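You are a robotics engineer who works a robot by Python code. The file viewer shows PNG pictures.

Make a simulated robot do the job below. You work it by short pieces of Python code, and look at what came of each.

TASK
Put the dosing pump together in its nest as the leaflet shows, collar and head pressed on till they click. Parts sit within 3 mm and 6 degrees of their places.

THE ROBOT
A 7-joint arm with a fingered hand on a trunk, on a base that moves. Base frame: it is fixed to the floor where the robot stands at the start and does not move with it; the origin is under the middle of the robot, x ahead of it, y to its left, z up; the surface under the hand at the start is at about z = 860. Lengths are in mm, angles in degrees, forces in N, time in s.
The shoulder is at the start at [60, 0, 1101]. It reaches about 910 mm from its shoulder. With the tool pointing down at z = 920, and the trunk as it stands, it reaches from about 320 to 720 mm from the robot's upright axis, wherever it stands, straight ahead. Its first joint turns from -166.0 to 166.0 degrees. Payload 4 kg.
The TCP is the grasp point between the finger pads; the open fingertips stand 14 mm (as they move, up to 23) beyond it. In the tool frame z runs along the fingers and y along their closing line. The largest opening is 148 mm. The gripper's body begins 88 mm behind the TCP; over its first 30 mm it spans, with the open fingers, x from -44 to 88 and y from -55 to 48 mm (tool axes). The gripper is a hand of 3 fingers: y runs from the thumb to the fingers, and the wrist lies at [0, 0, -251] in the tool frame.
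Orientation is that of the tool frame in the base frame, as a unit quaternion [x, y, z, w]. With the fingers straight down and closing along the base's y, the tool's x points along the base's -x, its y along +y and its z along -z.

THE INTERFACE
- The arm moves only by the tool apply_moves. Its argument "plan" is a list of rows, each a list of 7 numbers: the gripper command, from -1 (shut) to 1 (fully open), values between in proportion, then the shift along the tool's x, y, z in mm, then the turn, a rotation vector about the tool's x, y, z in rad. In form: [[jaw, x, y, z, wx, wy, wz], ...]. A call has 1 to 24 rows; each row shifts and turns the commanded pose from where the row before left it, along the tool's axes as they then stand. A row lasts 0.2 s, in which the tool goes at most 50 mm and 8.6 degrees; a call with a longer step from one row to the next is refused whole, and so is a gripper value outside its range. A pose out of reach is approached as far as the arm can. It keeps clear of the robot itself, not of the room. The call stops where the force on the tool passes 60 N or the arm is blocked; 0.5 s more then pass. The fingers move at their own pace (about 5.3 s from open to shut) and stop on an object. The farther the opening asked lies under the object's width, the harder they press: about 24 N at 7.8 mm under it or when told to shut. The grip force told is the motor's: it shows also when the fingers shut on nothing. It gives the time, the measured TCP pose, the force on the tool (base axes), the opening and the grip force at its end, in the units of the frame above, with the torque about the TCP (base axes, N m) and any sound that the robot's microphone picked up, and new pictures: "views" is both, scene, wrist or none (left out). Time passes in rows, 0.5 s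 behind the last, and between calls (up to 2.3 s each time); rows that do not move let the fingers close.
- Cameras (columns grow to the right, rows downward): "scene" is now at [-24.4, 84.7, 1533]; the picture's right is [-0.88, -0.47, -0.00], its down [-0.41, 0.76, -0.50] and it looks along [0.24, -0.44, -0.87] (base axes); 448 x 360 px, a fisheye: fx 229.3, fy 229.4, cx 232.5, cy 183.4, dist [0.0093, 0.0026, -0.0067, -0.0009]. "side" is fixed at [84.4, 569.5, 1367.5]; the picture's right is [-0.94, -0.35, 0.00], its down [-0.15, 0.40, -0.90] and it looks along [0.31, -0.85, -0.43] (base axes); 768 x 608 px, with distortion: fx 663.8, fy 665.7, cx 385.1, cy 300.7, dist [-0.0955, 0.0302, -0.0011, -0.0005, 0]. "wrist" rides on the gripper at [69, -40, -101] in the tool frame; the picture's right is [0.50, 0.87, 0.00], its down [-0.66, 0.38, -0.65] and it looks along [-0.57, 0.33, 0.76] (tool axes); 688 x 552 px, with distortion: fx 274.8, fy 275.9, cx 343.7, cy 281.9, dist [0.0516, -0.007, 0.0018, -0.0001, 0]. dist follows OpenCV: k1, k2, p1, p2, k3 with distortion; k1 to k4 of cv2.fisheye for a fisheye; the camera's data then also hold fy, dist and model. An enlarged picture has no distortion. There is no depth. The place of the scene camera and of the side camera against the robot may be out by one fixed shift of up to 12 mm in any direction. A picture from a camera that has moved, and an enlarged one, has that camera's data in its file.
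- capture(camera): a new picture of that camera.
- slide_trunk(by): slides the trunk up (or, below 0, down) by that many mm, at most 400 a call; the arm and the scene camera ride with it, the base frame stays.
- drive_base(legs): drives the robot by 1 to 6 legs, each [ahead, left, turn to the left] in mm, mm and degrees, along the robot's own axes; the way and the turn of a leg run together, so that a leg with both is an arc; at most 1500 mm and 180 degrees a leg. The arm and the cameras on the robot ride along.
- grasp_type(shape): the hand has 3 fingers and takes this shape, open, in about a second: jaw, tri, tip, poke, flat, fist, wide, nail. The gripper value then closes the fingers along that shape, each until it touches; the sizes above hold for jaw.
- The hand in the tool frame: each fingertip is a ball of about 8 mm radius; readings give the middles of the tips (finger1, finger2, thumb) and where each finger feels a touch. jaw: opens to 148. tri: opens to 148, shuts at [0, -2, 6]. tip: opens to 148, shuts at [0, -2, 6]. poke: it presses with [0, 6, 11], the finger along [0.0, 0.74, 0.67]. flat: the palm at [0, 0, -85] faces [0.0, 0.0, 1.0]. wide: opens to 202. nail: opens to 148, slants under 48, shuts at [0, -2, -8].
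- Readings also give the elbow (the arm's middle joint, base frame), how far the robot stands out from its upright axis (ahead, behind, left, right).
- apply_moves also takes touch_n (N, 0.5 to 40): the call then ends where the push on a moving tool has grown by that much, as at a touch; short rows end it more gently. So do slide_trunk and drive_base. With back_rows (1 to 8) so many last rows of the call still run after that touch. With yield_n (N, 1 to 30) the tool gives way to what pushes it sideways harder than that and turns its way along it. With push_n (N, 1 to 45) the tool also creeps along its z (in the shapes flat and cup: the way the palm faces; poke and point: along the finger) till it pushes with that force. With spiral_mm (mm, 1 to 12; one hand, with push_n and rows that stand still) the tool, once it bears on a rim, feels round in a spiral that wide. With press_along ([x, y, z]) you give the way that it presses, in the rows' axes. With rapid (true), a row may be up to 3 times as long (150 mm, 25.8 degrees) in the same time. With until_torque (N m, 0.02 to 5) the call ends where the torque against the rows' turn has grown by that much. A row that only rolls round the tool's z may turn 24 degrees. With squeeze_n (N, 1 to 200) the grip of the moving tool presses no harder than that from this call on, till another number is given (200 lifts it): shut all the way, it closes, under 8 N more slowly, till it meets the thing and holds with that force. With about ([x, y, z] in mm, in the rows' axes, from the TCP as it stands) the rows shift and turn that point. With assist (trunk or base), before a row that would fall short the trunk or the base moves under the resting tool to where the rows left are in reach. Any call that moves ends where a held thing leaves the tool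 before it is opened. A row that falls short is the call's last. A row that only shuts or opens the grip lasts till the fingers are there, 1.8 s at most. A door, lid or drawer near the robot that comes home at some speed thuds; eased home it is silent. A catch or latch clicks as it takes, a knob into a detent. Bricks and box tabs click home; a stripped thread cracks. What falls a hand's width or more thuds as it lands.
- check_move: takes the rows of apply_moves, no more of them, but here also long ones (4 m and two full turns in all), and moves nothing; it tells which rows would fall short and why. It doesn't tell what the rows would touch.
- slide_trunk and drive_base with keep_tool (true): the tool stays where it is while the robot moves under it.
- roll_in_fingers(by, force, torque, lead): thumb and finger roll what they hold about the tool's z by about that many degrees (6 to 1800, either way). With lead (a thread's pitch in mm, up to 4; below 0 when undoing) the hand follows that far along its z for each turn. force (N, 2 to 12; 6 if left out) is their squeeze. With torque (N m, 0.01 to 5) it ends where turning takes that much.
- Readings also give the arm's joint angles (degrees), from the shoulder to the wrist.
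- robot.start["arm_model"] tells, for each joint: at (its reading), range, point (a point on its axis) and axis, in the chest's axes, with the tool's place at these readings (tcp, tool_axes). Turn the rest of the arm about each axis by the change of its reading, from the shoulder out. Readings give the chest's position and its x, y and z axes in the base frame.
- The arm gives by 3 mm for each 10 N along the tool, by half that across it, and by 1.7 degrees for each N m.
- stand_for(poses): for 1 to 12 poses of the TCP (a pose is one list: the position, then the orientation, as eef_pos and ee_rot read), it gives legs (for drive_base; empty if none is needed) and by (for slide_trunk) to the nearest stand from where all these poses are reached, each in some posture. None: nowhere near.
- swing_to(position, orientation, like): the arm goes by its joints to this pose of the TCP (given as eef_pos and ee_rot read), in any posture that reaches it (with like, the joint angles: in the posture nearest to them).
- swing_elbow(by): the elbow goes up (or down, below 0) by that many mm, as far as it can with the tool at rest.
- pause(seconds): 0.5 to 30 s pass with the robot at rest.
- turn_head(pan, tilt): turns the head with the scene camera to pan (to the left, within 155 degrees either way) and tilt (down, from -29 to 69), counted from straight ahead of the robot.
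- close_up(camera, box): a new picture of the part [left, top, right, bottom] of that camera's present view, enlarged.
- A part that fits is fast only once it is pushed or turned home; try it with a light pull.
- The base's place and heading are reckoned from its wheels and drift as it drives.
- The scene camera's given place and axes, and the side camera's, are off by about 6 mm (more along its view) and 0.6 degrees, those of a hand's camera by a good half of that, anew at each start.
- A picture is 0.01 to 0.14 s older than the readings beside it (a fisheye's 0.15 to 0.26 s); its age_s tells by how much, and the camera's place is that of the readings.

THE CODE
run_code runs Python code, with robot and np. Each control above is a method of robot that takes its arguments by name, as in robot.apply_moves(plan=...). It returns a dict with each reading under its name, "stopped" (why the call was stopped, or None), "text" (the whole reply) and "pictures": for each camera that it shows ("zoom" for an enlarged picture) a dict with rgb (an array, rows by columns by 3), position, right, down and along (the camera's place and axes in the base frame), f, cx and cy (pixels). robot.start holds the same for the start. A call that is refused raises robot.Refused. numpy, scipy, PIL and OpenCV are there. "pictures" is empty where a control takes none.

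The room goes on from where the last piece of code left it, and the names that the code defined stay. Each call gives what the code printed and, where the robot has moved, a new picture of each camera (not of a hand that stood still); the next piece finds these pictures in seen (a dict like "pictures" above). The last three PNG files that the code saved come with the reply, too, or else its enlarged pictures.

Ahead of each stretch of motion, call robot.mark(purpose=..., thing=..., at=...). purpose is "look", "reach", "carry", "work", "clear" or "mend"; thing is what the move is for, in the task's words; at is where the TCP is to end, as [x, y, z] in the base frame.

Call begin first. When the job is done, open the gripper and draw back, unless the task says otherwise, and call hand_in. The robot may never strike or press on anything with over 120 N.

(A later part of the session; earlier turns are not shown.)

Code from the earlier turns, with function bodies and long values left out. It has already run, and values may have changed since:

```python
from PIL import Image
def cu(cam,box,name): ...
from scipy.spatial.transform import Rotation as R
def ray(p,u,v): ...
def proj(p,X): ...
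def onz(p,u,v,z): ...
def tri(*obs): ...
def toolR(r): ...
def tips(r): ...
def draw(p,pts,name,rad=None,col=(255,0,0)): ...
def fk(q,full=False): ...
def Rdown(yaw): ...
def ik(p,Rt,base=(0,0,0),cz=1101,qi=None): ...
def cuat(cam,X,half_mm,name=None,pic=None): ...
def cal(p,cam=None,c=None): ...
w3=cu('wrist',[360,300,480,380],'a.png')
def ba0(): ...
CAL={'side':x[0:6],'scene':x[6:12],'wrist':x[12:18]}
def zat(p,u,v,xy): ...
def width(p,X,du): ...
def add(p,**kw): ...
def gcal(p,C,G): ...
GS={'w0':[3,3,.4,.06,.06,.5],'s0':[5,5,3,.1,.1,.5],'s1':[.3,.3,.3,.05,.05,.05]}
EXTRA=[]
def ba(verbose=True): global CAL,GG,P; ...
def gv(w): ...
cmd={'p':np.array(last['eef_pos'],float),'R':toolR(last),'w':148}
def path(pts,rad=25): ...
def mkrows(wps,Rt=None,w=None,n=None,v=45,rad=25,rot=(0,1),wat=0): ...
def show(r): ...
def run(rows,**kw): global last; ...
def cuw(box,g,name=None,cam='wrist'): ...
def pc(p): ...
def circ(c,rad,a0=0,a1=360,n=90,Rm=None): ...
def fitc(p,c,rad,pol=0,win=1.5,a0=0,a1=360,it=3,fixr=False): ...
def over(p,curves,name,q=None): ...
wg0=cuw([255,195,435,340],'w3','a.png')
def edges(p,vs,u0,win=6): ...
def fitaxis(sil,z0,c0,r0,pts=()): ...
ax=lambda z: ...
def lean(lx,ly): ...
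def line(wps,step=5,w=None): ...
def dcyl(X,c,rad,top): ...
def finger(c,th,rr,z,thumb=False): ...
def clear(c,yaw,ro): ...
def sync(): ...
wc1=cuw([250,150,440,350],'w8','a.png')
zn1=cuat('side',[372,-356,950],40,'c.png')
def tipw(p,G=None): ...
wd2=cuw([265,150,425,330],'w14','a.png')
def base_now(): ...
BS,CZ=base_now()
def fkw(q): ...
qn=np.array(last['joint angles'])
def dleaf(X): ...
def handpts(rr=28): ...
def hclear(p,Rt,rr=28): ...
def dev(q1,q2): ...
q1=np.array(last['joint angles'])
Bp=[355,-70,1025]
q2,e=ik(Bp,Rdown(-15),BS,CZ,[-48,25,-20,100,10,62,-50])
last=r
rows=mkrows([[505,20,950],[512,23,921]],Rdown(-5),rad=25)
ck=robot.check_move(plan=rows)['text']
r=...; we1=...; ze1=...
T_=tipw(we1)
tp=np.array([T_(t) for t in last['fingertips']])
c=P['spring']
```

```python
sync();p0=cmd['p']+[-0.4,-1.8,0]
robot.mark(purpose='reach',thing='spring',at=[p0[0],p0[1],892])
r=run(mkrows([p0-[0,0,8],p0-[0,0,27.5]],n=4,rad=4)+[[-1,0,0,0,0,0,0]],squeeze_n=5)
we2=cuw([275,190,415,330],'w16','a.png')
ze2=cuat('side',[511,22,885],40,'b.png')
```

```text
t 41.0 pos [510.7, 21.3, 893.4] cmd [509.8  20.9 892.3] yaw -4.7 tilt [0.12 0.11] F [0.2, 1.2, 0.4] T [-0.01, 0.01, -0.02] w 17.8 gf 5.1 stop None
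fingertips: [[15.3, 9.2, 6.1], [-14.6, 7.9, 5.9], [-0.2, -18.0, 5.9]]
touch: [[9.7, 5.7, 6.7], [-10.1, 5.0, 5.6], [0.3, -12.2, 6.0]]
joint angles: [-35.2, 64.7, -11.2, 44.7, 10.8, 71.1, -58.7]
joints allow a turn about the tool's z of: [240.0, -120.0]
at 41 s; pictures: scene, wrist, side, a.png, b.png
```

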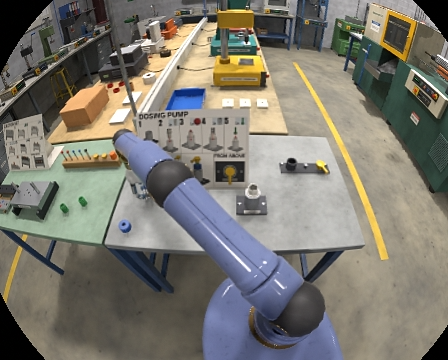

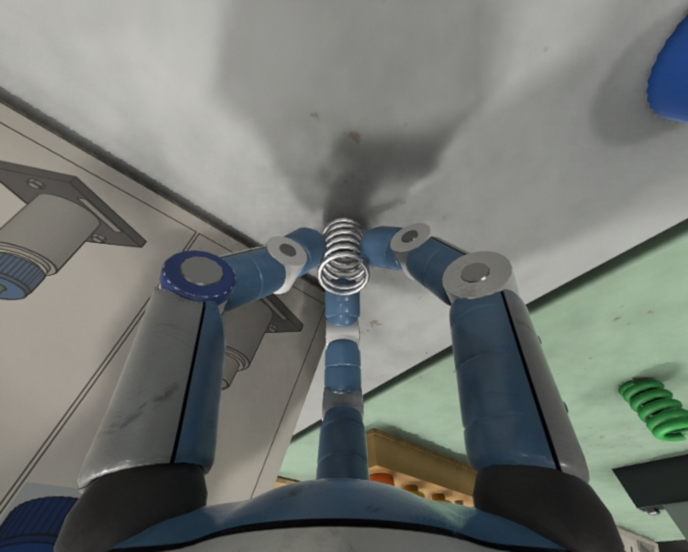

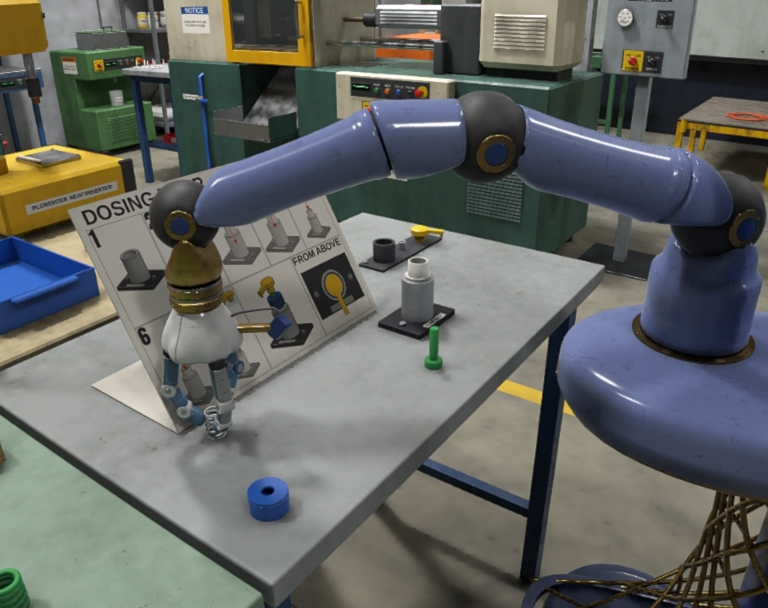

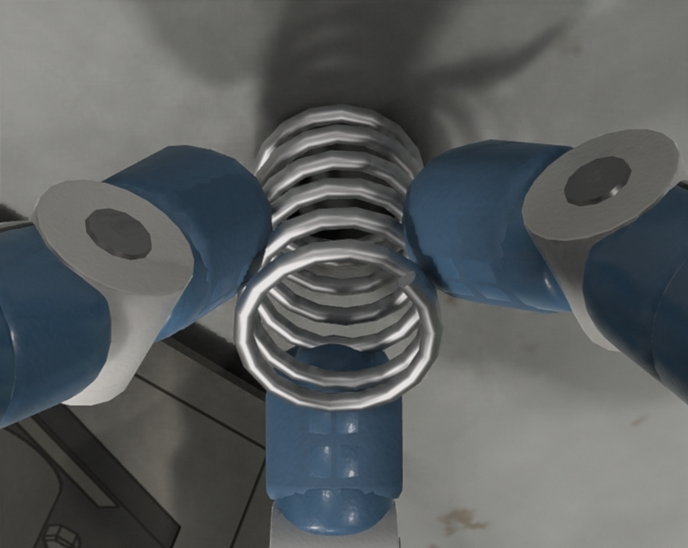

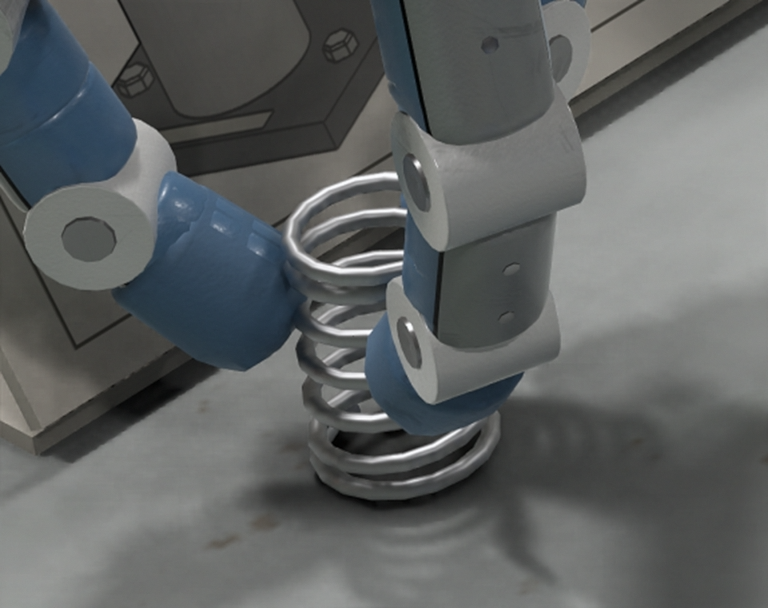

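```python
sync();print(P['nest'])
BT=zat(pc(zn1),379.5,176.5,P['nest']);print(BT, fitc(wd2,BT,15.3,pol=-1,win=1.2,a0=100,a1=240))
robot.mark(purpose='carry',thing='spring',at=[BT[0],BT[1],985])
rows=mkrows([cmd['p']+[-3,0,70],[420,-150,1025],[BT[0],BT[1],1030],[BT[0],BT[1],1007]],rad=[45,80,18])
ck=robot.check_move(plan=rows)['text'];print(len(rows),ck)
if ck.startswith('every'):
    r=run(rows)
    wf1=cuw([255,140,435,320],'w17','a.png')
    zf1=cuat('side',[372,-355,980],40,'b.png')
    sf1=cuat('scene',[372,-355,980],50,'c.png');sf1['g']='s1'
```

```text
[ 372.   -356.42  939.78]
[ 371.85 -356.47  968.2 ] (array([ 371.27, -356.88,  968.2 ]), np.float64(15.156448657782622), 0.023811313780350396, array([306.68, 317.32]))
15 every row is in reach
fingertips at the last pose, as now bent (base frame): [[357.0, -345.0, 1001.0], [387.0, -349.0, 1001.0], [370.0, -373.0, 1001.0]]
t 44.4 pos [372.3, -356.4, 1008.1] cmd [ 371.85 -356.47 1007.  ] yaw -4.7 tilt [0.12 0.11] F [-1.4, 0.8, -0.8] T [0.0, 0.01, 0.04] w 18.6 gf 5.5 stop None
fingertips: [[16.2, 8.9, 6.4], [-14.6, 7.9, 5.9], [-0.2, -18.0, 5.9]]
touch: [[10.8, 6.7, 4.8], [-10.1, 5.3, 6.0], [0.0, -12.6, 5.6]]
joint angles: [-13.0, 16.8, -23.2, 109.8, 8.3, 54.9, -99.8]
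joints allow a turn about the tool's z of: [320.0, -80.0]
at 44 s; pictures: scene, wrist, side, a.png, b.png, c.png
```

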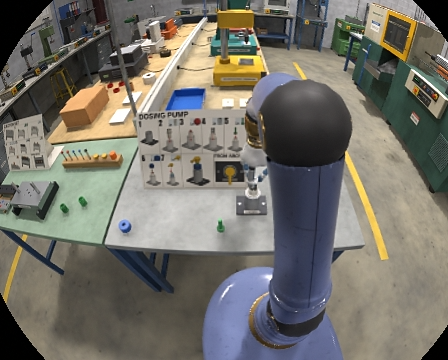

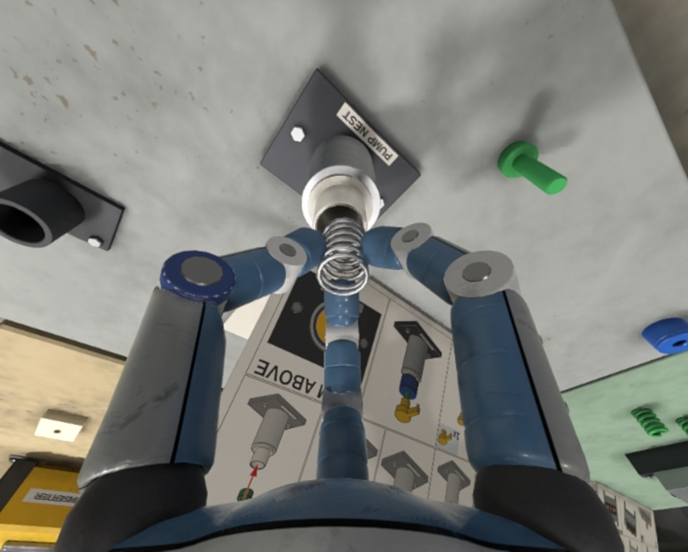

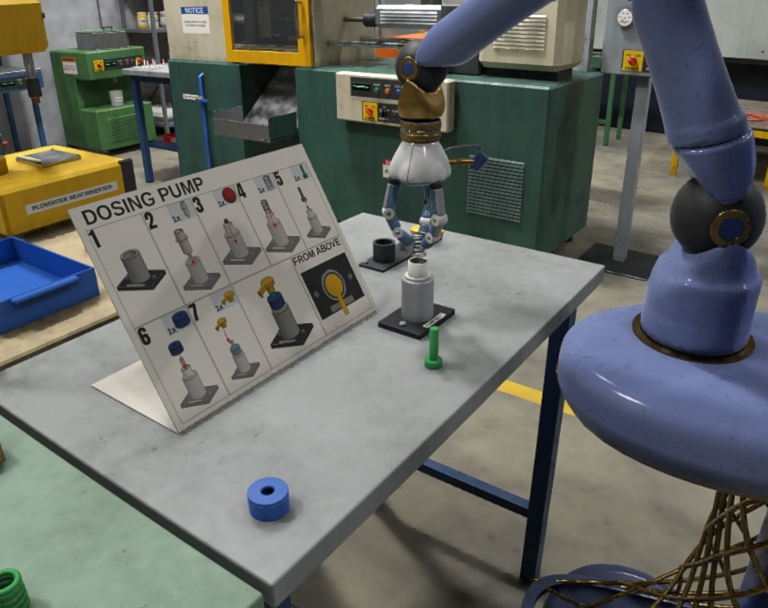

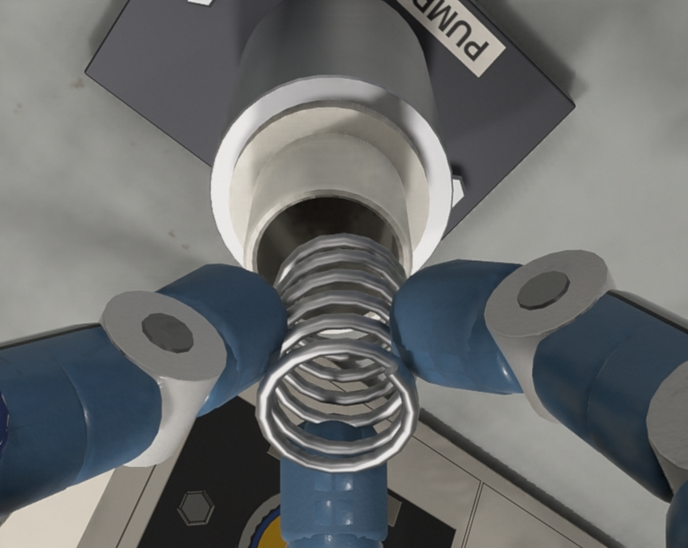

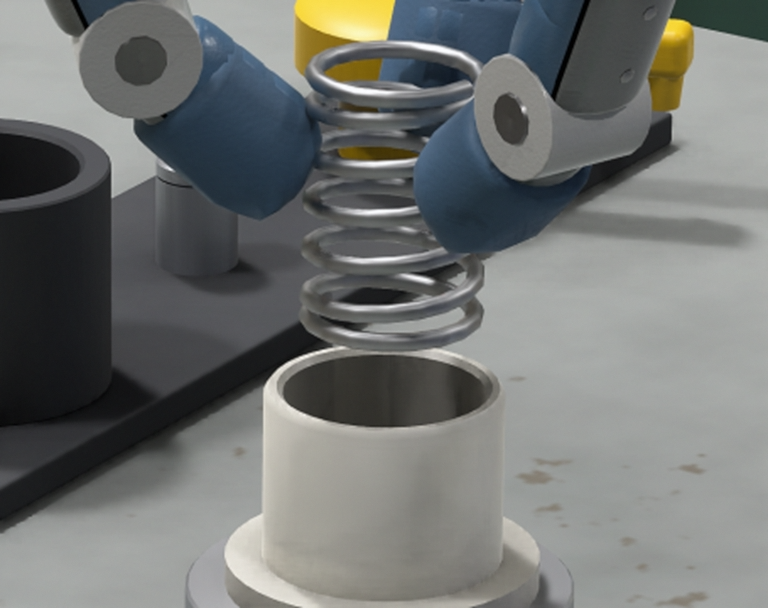

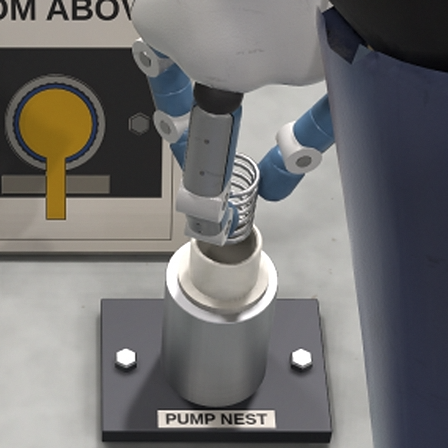

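```python
wp0=cuw([485,125,585,205],'w17')
wn0=cuw([250,60,435,208],'w17')
sync();p0=cmd['p']+[1.2,-1.1,0]
r=run(line([p0-[0,0,4],p0-[0,0,23.5]]),touch_n=2.5)
wf2=cuw([255,140,435,320],'w18','a.png')
zf2=cuat('side',[372,-355,970],40,'b.png')
Image.fromarray(np.hstack([wp0['rgb'],wn0['rgb']])).save('c.png')
```

```text
t 45.8 pos [371.2, -354.3, 984.2] cmd [ 373.5 -357.5  984.6] yaw -4.7 tilt [0.12 0.11] F [-0.5, -0.3, 0.5] T [0.0, -0.02, 0.0] w 18.8 gf 5.0 stop None
fingertips: [[16.2, 8.9, 6.4], [-14.7, 8.7, 5.3], [0.2, -17.2, 6.1]]
touch: [[11.3, 5.6, 6.3], [-9.7, 5.2, 6.3], [0.0, -12.0, 5.9]]
joint angles: [-12.2, 19.2, -22.5, 111.2, 9.5, 51.3, -100.8]
joints allow a turn about the tool's z of: [320.0, -80.0]
at 46 s; pictures: scene, wrist, side, a.png, b.png, c.png
```

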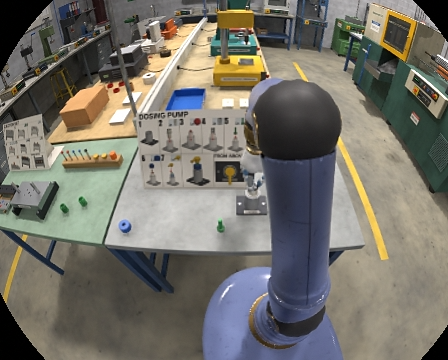

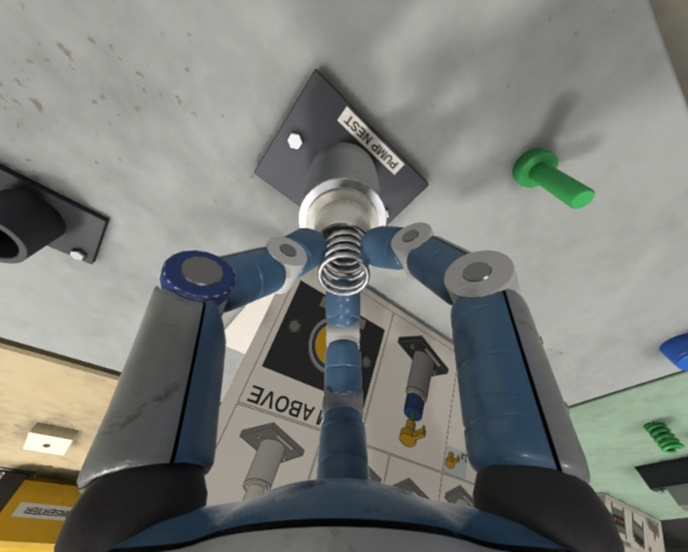

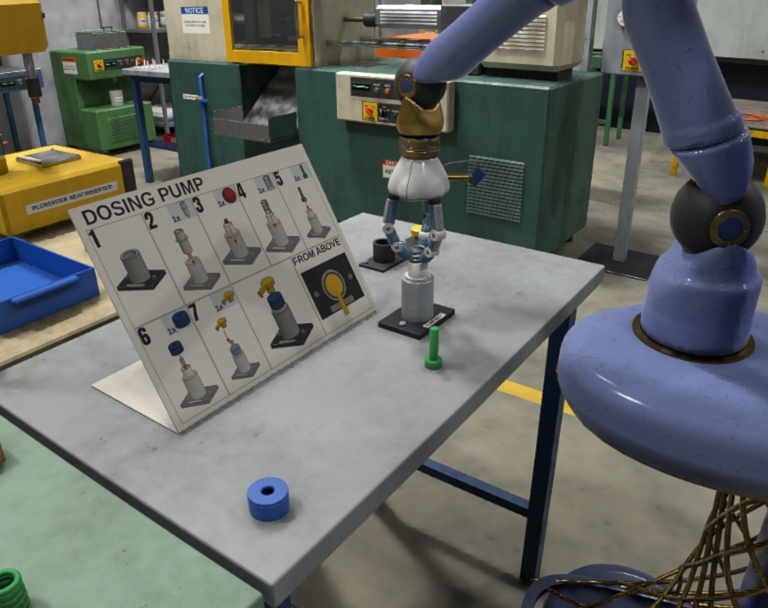

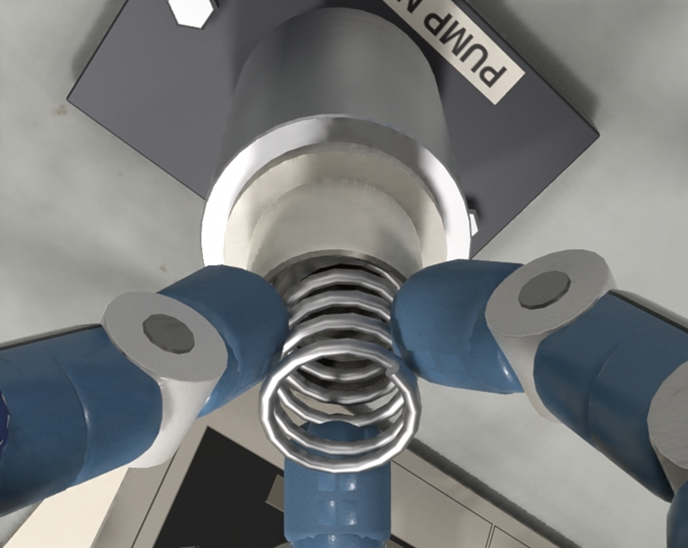

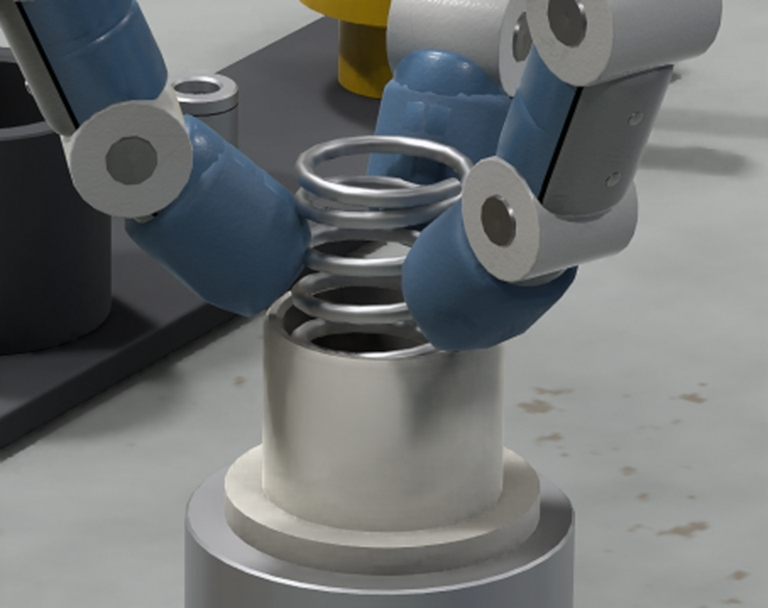

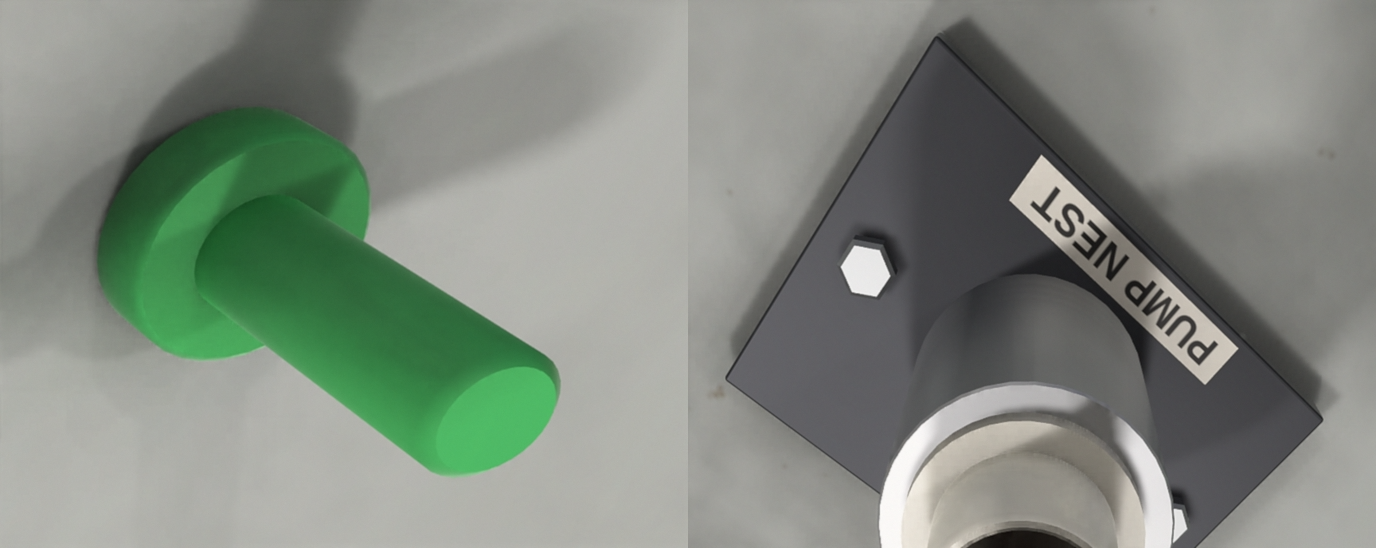

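```python
for g in ['w%d'%i for i in range(1,80)]: GS[g]=[1.,1.,.8,.1,.1,.1]
add(wp0,piston=(495,419));add(wn0,boltR=(866-688,271),c2=(937-688,38),c1=(1322-688,421))
ba(False);print(P['piston'],P['nest'],CAL['wrist'])
robot.mark(purpose='clear',thing='spring',at=[372,-356,1000])
r=run([[gv(34),0,0,0,0,0,0]])
wf3=cuw([275,190,415,320],'w19','a.png')
zf3=cuat('side',[372,-355,970],40,'b.png')
sf3=cuat('scene',[372,-355,970],40,'c.png')
```

```text
resid c1 wrist w0 [-0.42  3.15]
  resid c2 wrist w0 [-2.88  1.28]
  resid c3 side None [-0.07 -2.34]
  resid tcL scene s1 [2.28 0.25]
rms 0.680709914823877
[ 305.59 -227.53  924.2 ] [ 371.57 -356.25  939.89] [ 0.5   0.35 -0.62  0.45 -0.2   0.21]
t 47.1 pos [371.2, -354.6, 984.4] cmd [ 373.5 -357.5  984.6] yaw -4.7 tilt [0.12 0.11] F [-0.1, 0.1, -0.2] T [-0.02, -0.01, 0.01] w 32.1 gf 0.0 stop None
mean force: [-0.09, -0.22, -0.04]
fingertips: [[22.5, 12.5, 6.1], [-21.2, 12.0, 6.4], [-0.2, -24.8, 5.5]]
joint angles: [-12.2, 19.1, -22.5, 111.3, 9.5, 51.3, -100.8]
joints allow a turn about the tool's z of: [320.0, -80.0]
at 47 s; pictures: scene, wrist, side, a.png, b.png, c.png
```

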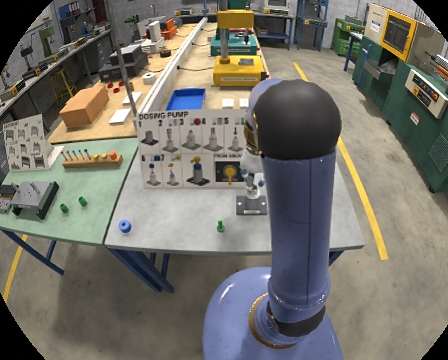

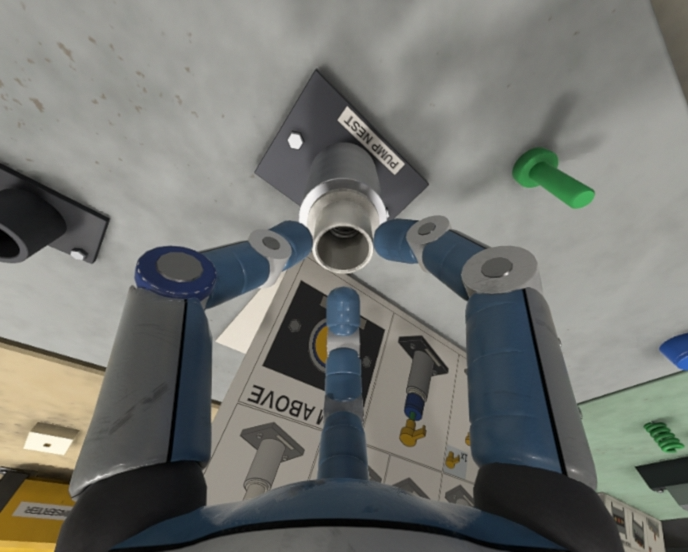

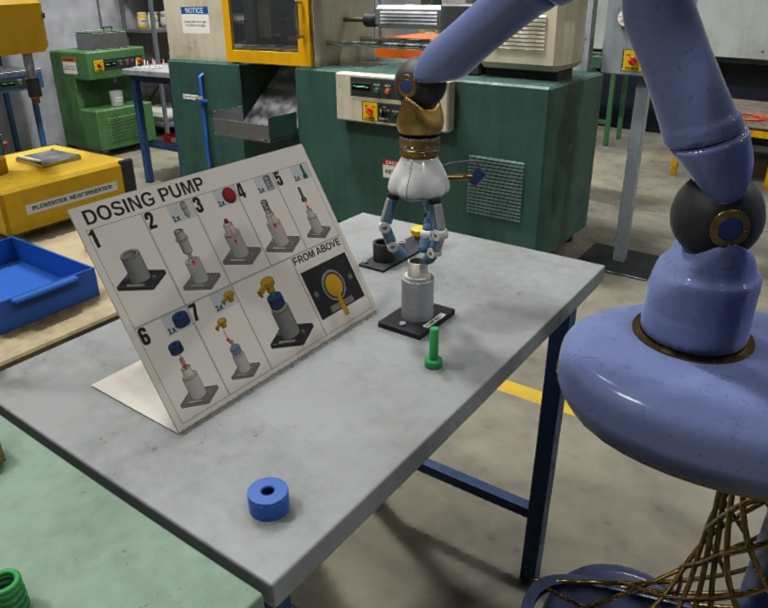

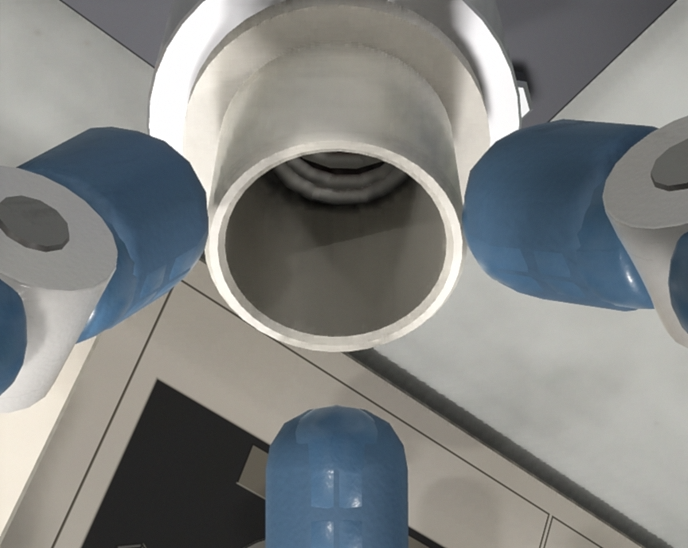

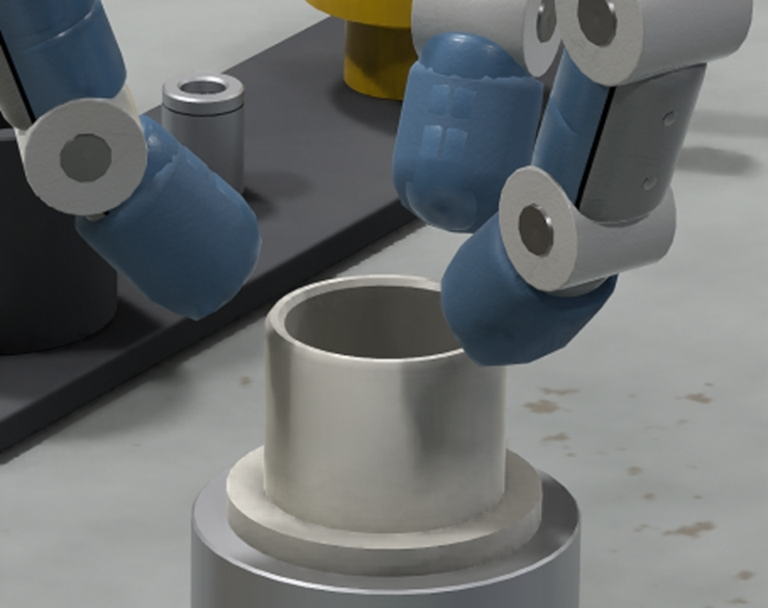

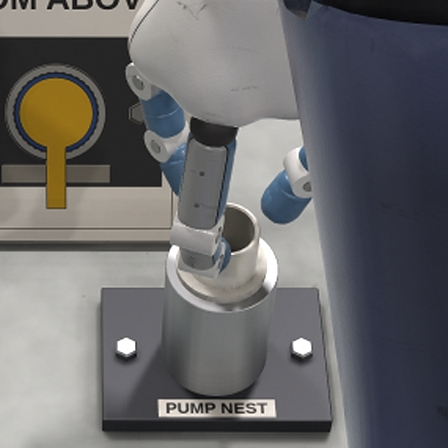

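```python
sync();cmd['p']=np.array([371.4,-356.3,984.3])
pp=P['piston']
rows=mkrows([[370,-354,1004],[pp[0],pp[1],975],[pp[0],pp[1],919]],Rdown(-5),rad=[15,30])
ck=robot.check_move(plan=rows)['text'];print(len(rows),ck)
robot.mark(purpose='reach',thing='piston',at=[pp[0],pp[1],919])
if ck.startswith('every'):
    r=run(rows)
    wh1=cuw([275,170,415,320],'w20','a.png')
    zh1=cuat('side',pp-[0,0,20],50,'b.png')
    sh1=cuat('scene',pp-[0,0,20],60,'c.png');sh1['g']='s1'
```

```text
8 every row is in reach
fingertips at the last pose, as now bent (base frame): [[286.0, -214.0, 912.0], [329.0, -217.0, 912.0], [305.0, -252.0, 912.0]]
t 49.1 pos [306.3, -226.9, 915.0] cmd [ 305.59 -227.53  919.  ] yaw -5.4 tilt [-0.22  0.13] F [-0.4, -0.1, -0.6] T [-0.01, 0.01, 0.01] w 31.9 gf 0.0 stop None
fingertips: [[22.5, 12.5, 6.1], [-22.1, 12.5, 6.5], [-0.2, -24.8, 5.5]]
joint angles: [-25.9, 18.4, -14.4, 127.2, 8.1, 35.4, -79.6]
joints allow a turn about the tool's z of: [300.0, -160.0]
at 49 s; pictures: scene, wrist, side, a.png, b.png, c.png
```

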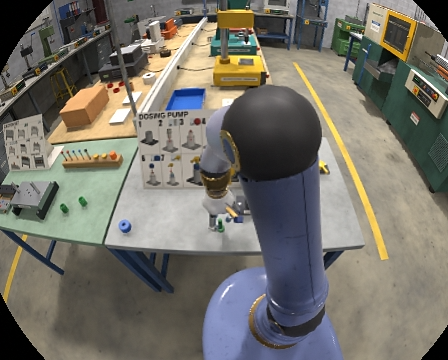

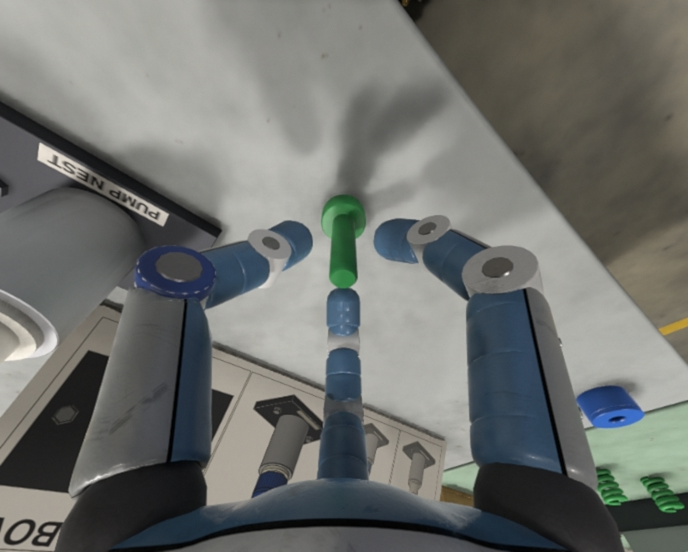

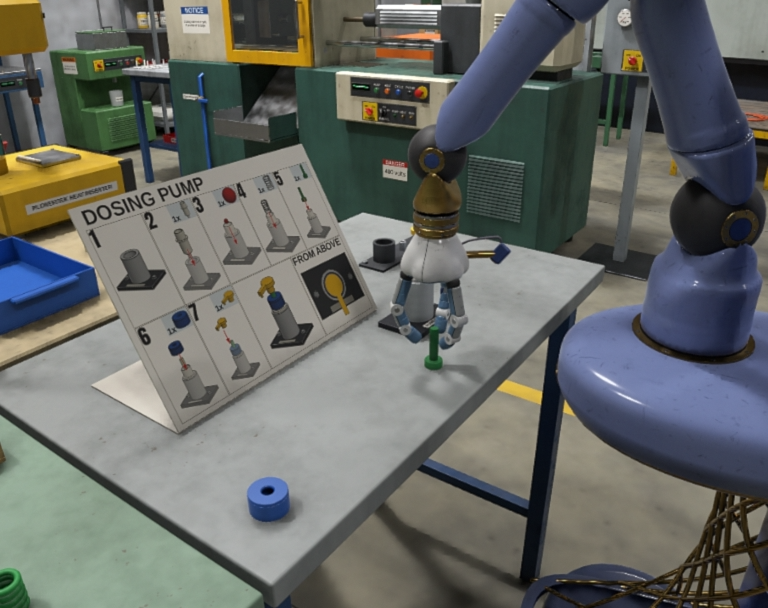

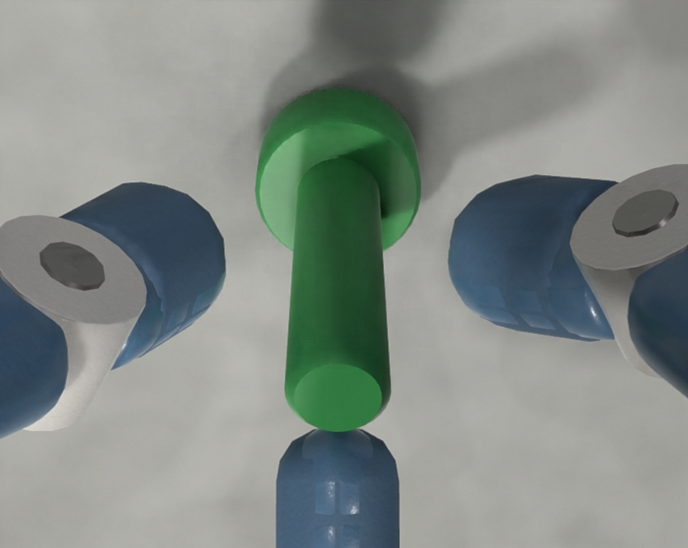

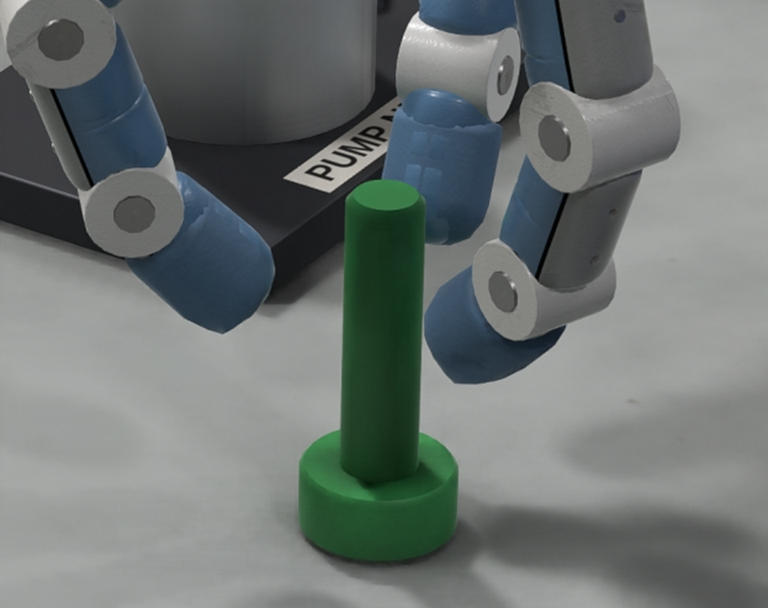

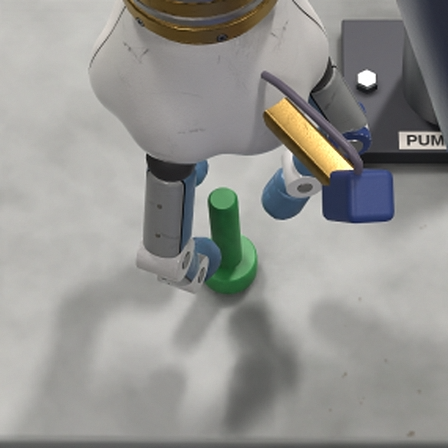

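```python
fb=fitc(wf3,onz(pc(wf3),336,250,968.2),15.2,pol=-1,win=.8,a0=-60,a1=110);print(fb)
dirn=np.array([np.cos(np.radians(25)),np.sin(np.radians(25)),0])
print('spring top',zat(pc(wf3),337,197,fb[0]+11.2*dirn))
sync()
rows=[[gv(22),*map(float,cmd['R'].T@[-0.7,-0.3,1.5]),0,0,0],[-1,0,0,0,0,0,0]]
r=run(rows,squeeze_n=7)
wh2=cuw([275,170,415,320],'w21','a.png')
zh2=cuat('side',pp-[0,0,20],50,'b.png')
```

```text
(array([ 371.55, -356.24,  968.2 ]), np.float64(15.514199687153349), 0.06228227712855894, array([334.48, 250.79]))
spring top [ 381.55 -351.19  937.55]
t 50.7 pos [306.5, -229.8, 916.9] cmd [ 305.6 -227.2  916.5] yaw -5.4 tilt [-0.11  0.12] F [0.0, -0.5, 0.6] T [0.03, -0.02, 0.0] w 8.9 gf 7.0 stop None
fingertips: [[11.0, 5.7, 5.5], [-10.4, 5.7, 6.5], [0.3, -12.4, 6.1]]
touch: [[7.0, 3.4, 6.3], [-5.0, 3.2, 6.0], [0.2, -6.0, 6.3]]
joint angles: [-25.8, 18.1, -14.5, 127.2, 7.9, 35.6, -79.6]
joints allow a turn about the tool's z of: [300.0, -160.0]
at 51 s; pictures: scene, wrist, side, a.png, b.png
```

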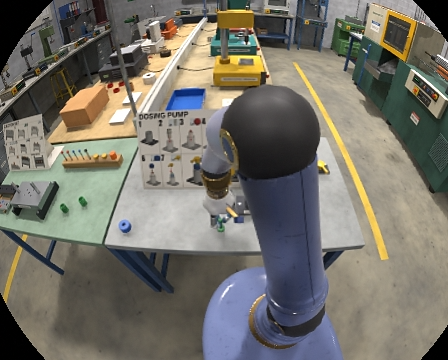

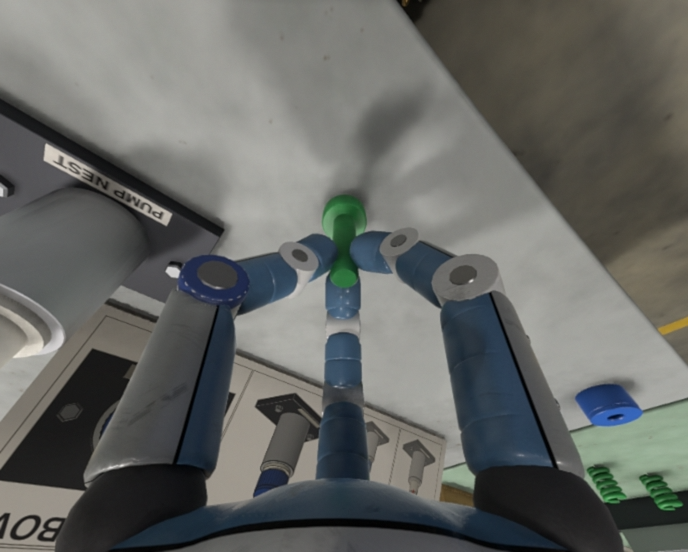

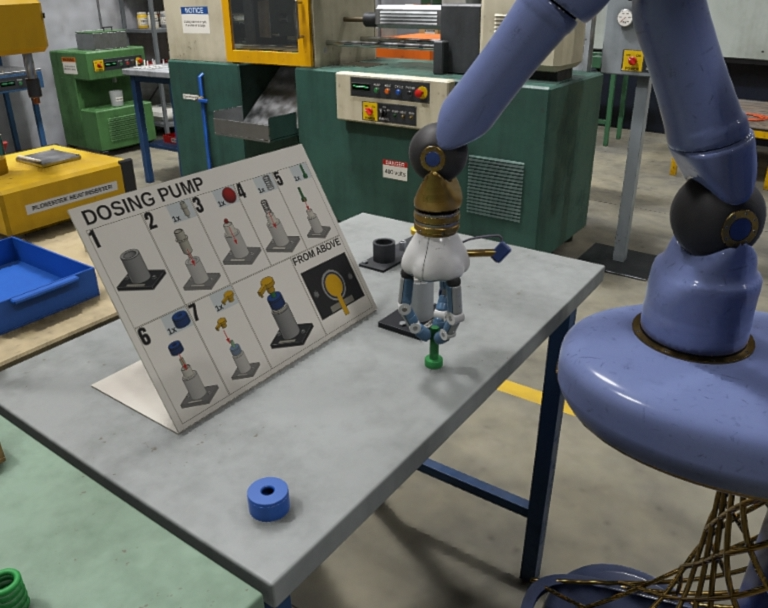

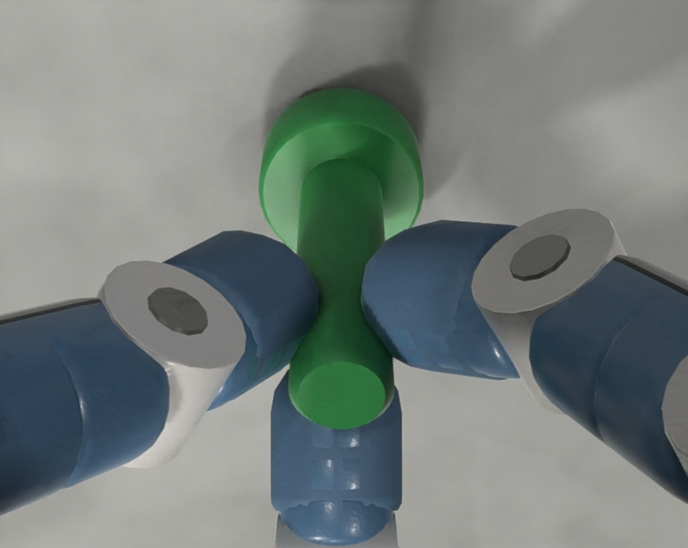

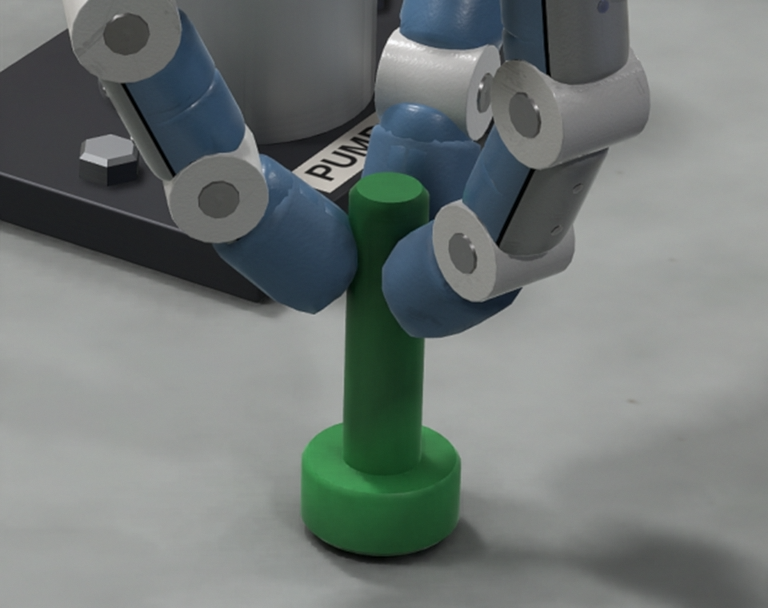

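```python
sync();cmd['p']=np.array([305.6,-227.7,916.8])
BT=np.array([371.5,-356.3,968.2])
rows=mkrows([[312,-240,1045],[BT[0],BT[1],1048],[BT[0],BT[1],1029]],Rdown(-10),rad=[60,15])
ck=robot.check_move(plan=rows)['text'];print(len(rows),ck)
robot.mark(purpose='carry',thing='piston',at=[BT[0],BT[1],993])
if ck.startswith('every'):
    r=run(rows)
    wi1=cuw([275,150,415,300],'w22','a.png')
    zi1=cuat('side',[372,-356,995],55,'b.png')
    si1=cuat('scene',[372,-356,990],50,'c.png');si1['g']='s1'
```

```text
8 every row is in reach
fingertips at the last pose, as now bent (base frame): [[363.0, -348.0, 1026.0], [384.0, -352.0, 1026.0], [371.0, -368.0, 1026.0]]
t 52.8 pos [373.1, -357.2, 1032.6] cmd [ 371.5 -356.3 1029. ] yaw -9.6 tilt [-0.22  0.13] F [0.2, 0.3, -0.2] T [-0.02, -0.01, 0.0] w 8.9 gf 7.4 stop None
fingertips: [[11.0, 5.7, 5.5], [-10.4, 5.7, 6.5], [0.3, -12.4, 6.1]]
touch: [[6.9, 3.5, 5.8], [-4.6, 2.7, 6.2], [-0.3, -5.5, 6.0]]
joint angles: [-15.3, 15.6, -26.2, 106.7, 8.1, 59.6, -95.0]
joints allow a turn about the tool's z of: [310.0, -80.0]
at 53 s; pictures: scene, wrist, side, a.png, b.png, c.png
```

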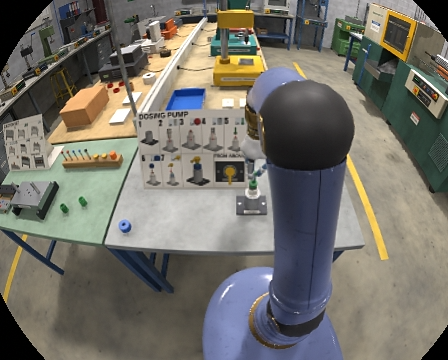

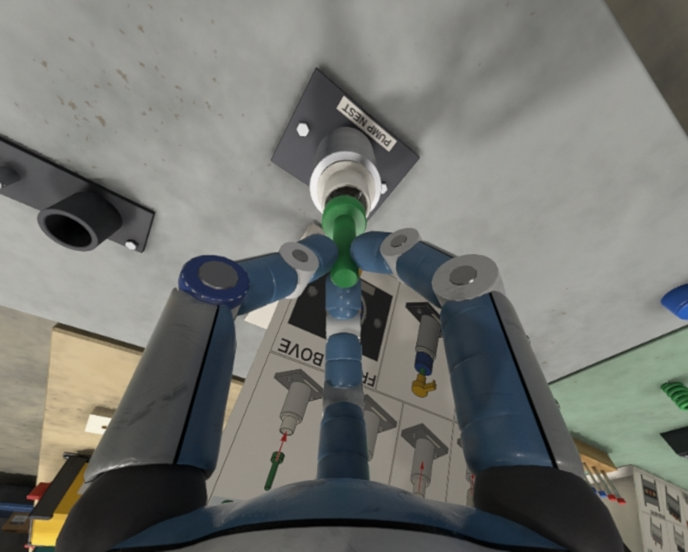

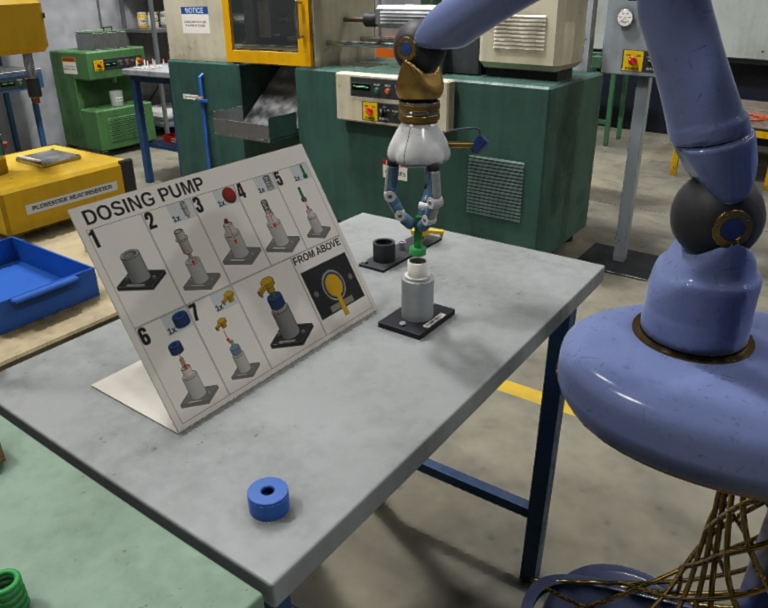

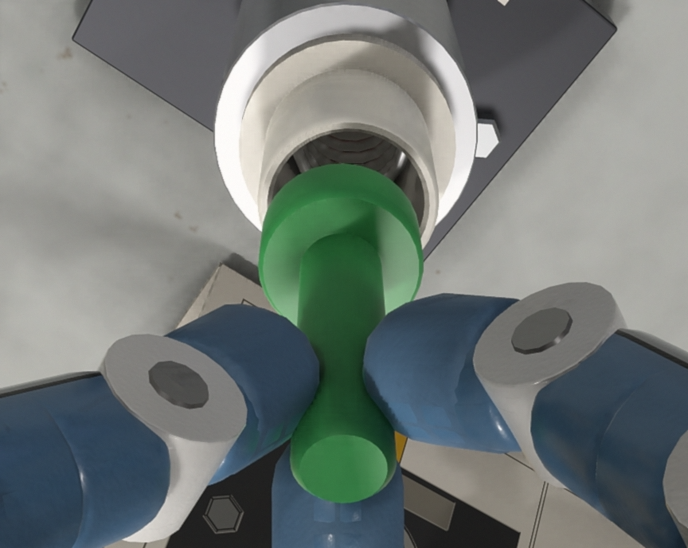

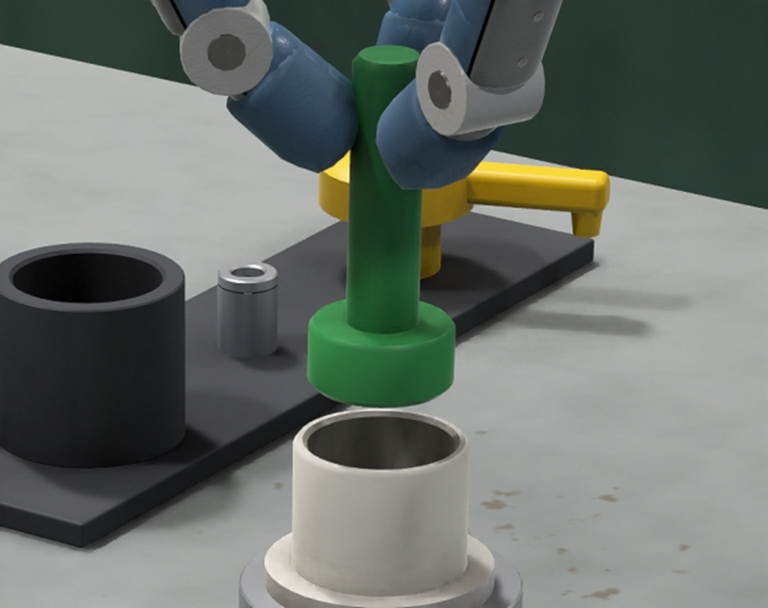

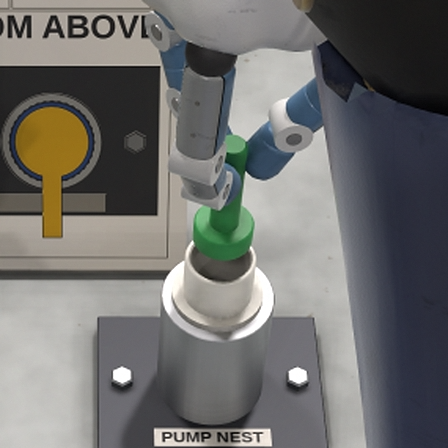

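```python
sync();p0=cmd['p']+[-0.66,1.0,0]
r=run(line([p0-[0,0,4],p0-[0,0,38.5]]),touch_n=3)
wi2=cuw([275,150,415,300],'w23','a.png')
zi2=cuat('side',[372,-356,975],45,'b.png')
```

```text
t 54.9 pos [373.2, -356.1, 992.6] cmd [ 372.44 -356.2   994.1 ] yaw -9.6 tilt [-0.22  0.13] F [1.0, -0.3, -0.3] T [0.01, -0.02, 0.0] w 8.5 gf 6.8 stop None
fingertips: [[12.3, 6.2, 6.2], [-10.4, 5.7, 6.5], [-0.2, -11.7, 5.1]]
touch: [[7.4, 3.3, 5.7], [-4.5, 3.3, 6.0], [1.1, -5.9, 5.9]]
joint angles: [-14.3, 18.8, -24.9, 110.3, 9.9, 53.1, -96.2]
joints allow a turn about the tool's z of: [310.0, -80.0]
at 55 s; pictures: scene, wrist, side, a.png, b.png
```

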